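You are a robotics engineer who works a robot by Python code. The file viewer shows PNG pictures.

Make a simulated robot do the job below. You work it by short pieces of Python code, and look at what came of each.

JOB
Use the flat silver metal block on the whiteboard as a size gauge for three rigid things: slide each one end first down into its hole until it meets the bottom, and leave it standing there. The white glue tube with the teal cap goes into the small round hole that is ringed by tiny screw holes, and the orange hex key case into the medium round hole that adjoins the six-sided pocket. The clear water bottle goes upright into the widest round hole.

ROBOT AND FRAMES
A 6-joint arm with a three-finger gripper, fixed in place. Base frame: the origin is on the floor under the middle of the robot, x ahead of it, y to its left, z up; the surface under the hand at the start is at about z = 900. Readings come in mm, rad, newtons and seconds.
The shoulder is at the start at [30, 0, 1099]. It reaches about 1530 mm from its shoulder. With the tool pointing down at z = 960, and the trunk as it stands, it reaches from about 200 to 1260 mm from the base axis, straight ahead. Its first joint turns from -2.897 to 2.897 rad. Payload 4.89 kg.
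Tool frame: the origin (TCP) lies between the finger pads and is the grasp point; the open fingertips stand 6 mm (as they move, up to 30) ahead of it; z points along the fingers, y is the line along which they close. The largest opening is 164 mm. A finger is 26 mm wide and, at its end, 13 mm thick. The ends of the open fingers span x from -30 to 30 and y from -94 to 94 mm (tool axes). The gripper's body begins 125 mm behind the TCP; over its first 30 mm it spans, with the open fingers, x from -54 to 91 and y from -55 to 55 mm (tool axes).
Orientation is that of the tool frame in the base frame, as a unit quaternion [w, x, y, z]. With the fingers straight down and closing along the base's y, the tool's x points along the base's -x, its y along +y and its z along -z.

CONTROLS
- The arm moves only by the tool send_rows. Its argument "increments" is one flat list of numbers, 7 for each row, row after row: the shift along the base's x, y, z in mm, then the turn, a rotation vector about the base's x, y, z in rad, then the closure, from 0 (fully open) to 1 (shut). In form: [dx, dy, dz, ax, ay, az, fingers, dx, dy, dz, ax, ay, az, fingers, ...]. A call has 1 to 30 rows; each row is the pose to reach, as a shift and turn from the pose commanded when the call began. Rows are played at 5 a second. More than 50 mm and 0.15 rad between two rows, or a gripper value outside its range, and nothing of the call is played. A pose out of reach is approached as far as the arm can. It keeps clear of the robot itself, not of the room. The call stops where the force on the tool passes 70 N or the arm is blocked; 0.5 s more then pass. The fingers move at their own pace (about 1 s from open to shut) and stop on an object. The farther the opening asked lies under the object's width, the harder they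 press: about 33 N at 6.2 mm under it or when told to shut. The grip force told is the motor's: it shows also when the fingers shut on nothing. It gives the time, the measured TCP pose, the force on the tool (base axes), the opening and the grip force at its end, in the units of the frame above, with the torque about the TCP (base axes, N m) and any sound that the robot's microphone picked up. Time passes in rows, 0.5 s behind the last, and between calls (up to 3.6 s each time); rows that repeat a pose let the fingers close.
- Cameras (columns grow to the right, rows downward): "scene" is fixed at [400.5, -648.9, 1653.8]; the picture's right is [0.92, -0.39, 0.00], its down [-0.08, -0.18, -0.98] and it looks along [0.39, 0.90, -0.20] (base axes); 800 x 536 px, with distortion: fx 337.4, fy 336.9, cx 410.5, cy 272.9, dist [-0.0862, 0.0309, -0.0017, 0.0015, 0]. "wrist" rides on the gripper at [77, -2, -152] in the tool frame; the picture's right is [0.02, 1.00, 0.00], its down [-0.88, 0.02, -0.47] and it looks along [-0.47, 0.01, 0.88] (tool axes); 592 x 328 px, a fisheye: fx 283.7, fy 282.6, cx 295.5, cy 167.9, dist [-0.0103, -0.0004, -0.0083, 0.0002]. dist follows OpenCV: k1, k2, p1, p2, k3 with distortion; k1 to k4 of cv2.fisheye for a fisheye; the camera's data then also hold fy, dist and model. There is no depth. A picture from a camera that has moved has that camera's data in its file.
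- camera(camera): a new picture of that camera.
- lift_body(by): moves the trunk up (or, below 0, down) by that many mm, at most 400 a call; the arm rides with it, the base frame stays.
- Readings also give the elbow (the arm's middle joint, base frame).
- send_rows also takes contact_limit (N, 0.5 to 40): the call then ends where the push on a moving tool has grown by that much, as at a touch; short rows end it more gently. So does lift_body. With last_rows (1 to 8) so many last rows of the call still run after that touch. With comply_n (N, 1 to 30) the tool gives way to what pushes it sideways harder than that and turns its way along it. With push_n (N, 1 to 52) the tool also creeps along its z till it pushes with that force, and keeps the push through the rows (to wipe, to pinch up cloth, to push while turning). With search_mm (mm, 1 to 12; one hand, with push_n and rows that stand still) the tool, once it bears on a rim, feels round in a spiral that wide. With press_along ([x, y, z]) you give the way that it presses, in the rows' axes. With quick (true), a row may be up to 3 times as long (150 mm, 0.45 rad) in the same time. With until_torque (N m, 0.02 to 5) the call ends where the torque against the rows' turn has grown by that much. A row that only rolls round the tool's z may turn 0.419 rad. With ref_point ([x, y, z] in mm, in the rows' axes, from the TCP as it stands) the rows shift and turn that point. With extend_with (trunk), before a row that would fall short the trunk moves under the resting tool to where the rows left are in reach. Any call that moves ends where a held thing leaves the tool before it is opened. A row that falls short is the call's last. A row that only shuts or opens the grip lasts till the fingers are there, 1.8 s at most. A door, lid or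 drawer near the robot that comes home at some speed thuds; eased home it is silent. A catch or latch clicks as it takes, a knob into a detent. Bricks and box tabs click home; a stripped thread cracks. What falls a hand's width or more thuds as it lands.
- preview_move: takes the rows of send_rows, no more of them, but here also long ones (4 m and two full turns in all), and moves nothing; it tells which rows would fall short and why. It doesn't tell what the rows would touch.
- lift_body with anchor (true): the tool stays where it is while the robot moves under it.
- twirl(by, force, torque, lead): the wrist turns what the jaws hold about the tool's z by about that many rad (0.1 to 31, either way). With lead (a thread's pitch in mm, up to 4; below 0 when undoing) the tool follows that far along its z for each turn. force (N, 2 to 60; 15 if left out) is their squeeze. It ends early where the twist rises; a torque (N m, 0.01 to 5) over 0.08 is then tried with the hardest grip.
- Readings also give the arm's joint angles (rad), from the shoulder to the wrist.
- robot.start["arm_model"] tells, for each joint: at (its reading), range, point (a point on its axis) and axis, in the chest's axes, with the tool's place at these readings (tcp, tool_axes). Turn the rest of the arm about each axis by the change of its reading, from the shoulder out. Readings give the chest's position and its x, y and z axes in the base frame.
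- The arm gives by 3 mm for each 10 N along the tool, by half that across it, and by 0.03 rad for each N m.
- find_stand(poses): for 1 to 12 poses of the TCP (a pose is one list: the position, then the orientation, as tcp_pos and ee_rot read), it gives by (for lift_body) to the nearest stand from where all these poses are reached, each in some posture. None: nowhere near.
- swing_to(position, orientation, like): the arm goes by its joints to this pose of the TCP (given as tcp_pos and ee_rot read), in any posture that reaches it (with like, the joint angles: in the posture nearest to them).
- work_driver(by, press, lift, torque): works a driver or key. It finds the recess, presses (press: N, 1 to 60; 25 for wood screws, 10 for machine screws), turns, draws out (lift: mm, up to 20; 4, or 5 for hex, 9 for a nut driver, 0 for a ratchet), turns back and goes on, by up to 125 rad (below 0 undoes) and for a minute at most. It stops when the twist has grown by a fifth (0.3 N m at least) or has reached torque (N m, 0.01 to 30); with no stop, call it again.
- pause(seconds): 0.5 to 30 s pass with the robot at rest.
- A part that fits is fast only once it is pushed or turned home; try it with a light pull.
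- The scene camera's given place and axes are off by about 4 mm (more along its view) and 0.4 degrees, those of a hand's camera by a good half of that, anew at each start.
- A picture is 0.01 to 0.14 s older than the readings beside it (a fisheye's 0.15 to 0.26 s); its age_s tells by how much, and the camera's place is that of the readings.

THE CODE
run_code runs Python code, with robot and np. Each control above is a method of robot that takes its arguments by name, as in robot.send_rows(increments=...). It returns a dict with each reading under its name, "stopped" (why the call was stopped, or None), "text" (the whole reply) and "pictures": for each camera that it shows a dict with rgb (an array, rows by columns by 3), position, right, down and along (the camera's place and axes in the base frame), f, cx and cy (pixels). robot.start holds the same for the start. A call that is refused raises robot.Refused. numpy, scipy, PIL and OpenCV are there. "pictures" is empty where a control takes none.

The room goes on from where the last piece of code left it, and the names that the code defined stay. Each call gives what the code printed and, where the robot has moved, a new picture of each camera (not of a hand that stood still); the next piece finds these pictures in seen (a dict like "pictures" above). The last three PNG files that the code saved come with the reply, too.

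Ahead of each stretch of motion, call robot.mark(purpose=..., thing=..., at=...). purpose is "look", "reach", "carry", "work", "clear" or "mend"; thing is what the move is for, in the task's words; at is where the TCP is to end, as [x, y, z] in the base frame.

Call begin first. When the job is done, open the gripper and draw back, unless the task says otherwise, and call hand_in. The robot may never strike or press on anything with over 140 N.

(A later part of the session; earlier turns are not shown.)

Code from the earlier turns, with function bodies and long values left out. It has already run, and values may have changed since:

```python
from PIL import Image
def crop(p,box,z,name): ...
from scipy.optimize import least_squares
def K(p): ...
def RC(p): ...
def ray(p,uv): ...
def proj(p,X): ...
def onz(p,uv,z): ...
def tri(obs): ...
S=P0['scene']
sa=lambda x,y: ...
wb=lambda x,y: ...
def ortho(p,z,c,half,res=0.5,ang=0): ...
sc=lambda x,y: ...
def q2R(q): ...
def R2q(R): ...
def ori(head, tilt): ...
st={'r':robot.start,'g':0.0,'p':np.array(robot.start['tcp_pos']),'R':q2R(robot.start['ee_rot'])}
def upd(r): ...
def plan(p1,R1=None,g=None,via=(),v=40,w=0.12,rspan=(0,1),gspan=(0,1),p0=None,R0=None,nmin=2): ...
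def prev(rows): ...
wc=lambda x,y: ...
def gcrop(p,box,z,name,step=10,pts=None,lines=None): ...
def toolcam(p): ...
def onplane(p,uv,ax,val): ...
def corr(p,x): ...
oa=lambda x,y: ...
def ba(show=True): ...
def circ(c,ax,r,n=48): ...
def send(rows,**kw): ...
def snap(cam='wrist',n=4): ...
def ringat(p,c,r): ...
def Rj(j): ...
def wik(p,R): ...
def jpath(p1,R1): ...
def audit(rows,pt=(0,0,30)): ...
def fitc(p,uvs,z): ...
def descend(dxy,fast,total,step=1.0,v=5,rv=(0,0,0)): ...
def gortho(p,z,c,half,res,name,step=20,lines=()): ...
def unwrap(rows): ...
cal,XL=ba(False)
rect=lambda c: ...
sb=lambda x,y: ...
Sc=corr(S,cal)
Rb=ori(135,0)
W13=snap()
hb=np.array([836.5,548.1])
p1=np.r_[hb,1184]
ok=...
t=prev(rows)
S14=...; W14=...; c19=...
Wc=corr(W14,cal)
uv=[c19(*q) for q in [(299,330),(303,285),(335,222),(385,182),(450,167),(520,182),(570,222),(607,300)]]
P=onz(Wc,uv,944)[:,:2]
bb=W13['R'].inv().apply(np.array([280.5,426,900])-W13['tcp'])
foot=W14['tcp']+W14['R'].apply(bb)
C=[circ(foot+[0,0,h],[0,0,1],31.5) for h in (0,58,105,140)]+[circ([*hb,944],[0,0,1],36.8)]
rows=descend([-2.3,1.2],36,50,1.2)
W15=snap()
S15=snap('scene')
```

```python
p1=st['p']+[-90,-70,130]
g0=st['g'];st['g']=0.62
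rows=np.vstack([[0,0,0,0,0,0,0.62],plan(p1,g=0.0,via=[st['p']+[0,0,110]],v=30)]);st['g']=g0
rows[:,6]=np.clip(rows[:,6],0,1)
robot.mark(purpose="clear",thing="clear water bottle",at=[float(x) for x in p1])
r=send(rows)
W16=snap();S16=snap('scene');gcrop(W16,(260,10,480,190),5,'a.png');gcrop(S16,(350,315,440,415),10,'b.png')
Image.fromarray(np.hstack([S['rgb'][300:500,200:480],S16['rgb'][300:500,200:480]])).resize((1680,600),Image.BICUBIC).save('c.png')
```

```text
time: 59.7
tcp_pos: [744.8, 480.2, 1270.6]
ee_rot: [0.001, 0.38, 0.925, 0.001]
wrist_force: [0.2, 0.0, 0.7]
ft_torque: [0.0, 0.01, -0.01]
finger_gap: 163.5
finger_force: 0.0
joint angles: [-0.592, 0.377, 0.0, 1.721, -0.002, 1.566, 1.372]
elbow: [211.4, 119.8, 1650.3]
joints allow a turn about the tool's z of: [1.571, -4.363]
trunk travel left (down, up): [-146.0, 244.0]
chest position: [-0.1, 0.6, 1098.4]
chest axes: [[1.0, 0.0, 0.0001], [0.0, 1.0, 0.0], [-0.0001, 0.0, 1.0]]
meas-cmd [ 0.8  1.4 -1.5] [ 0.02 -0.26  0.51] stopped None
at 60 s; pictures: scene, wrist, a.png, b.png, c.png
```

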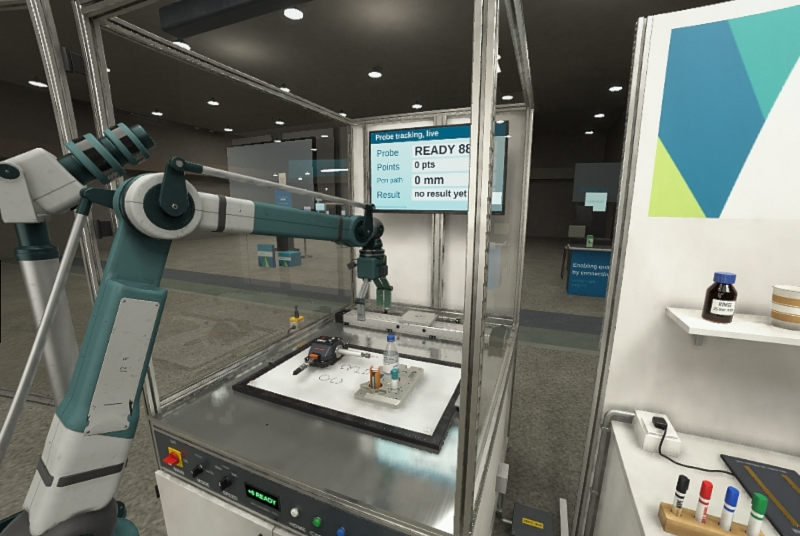

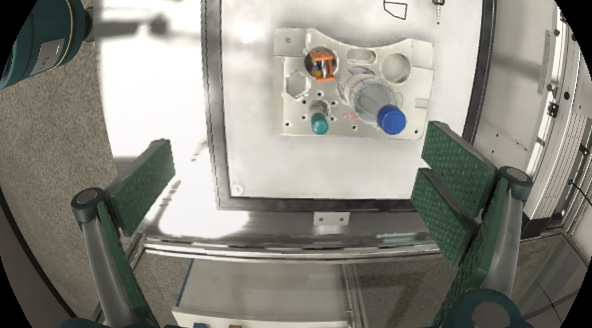

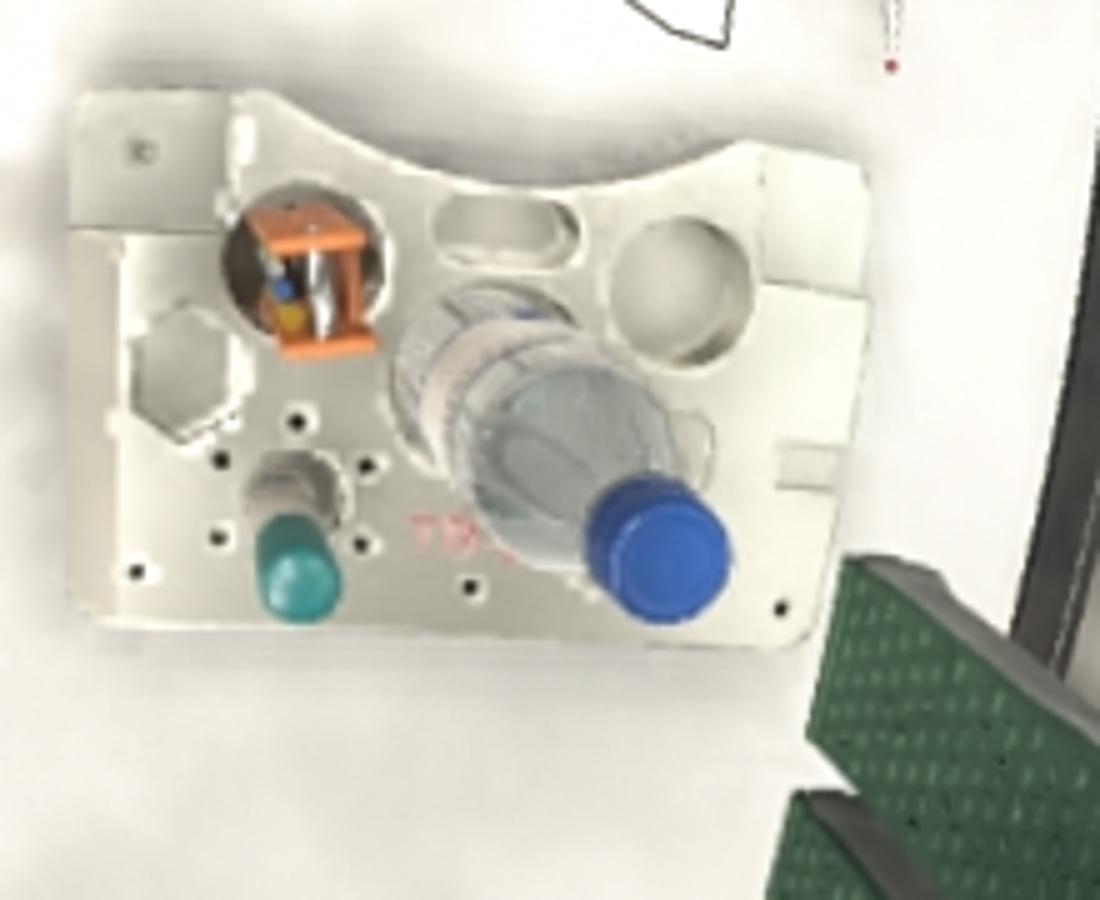

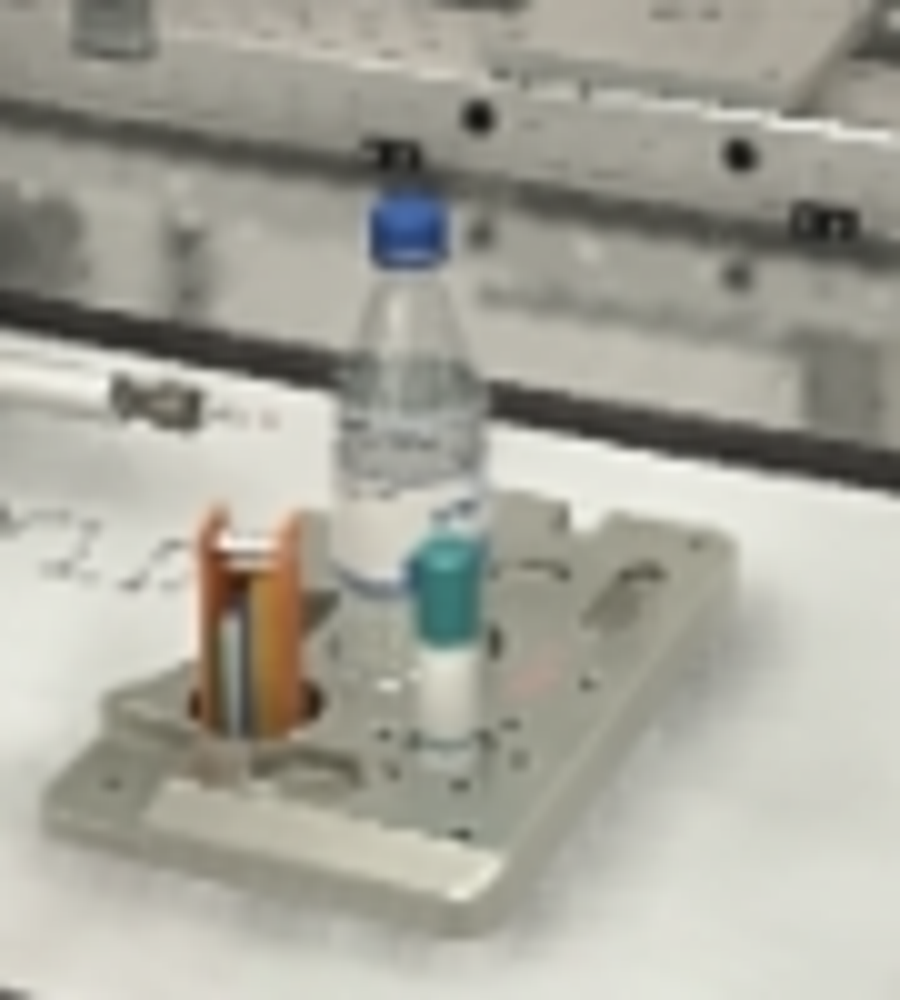

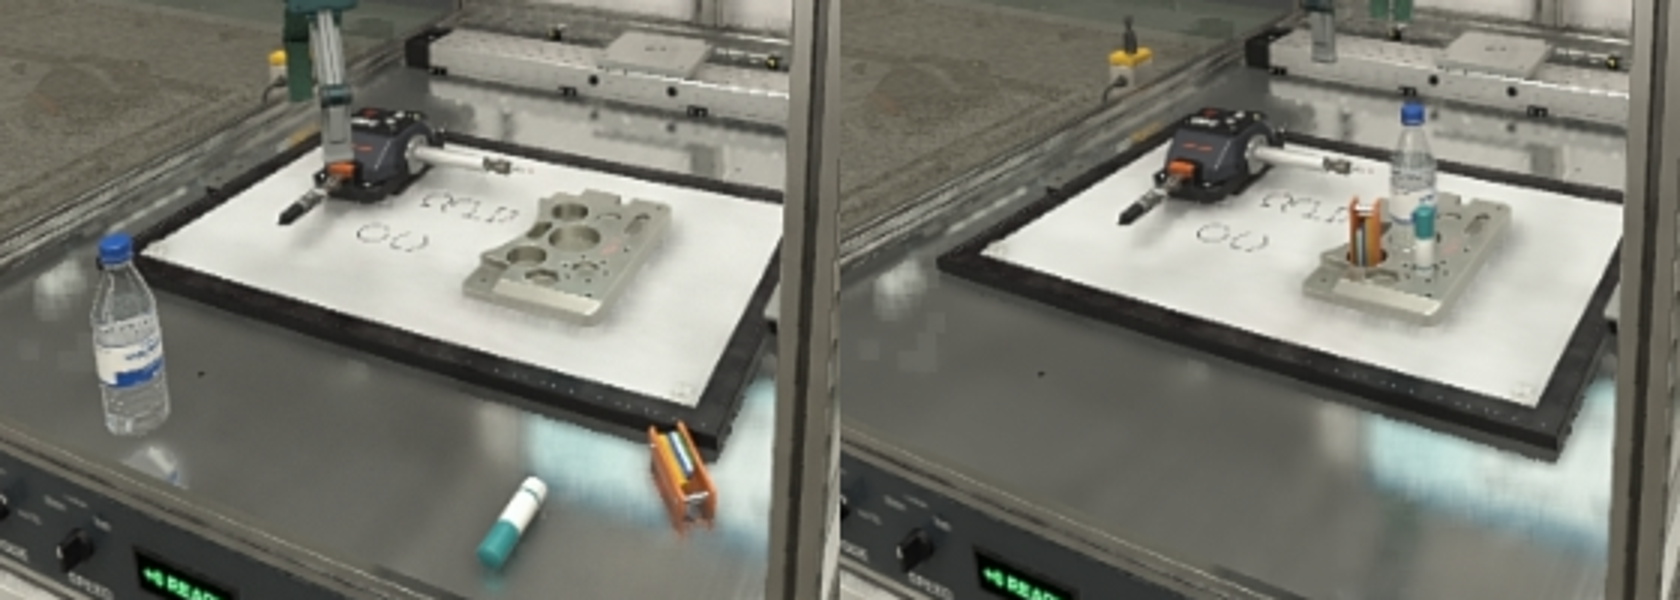

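Request:
hand_in()

```text
Handed in.
```

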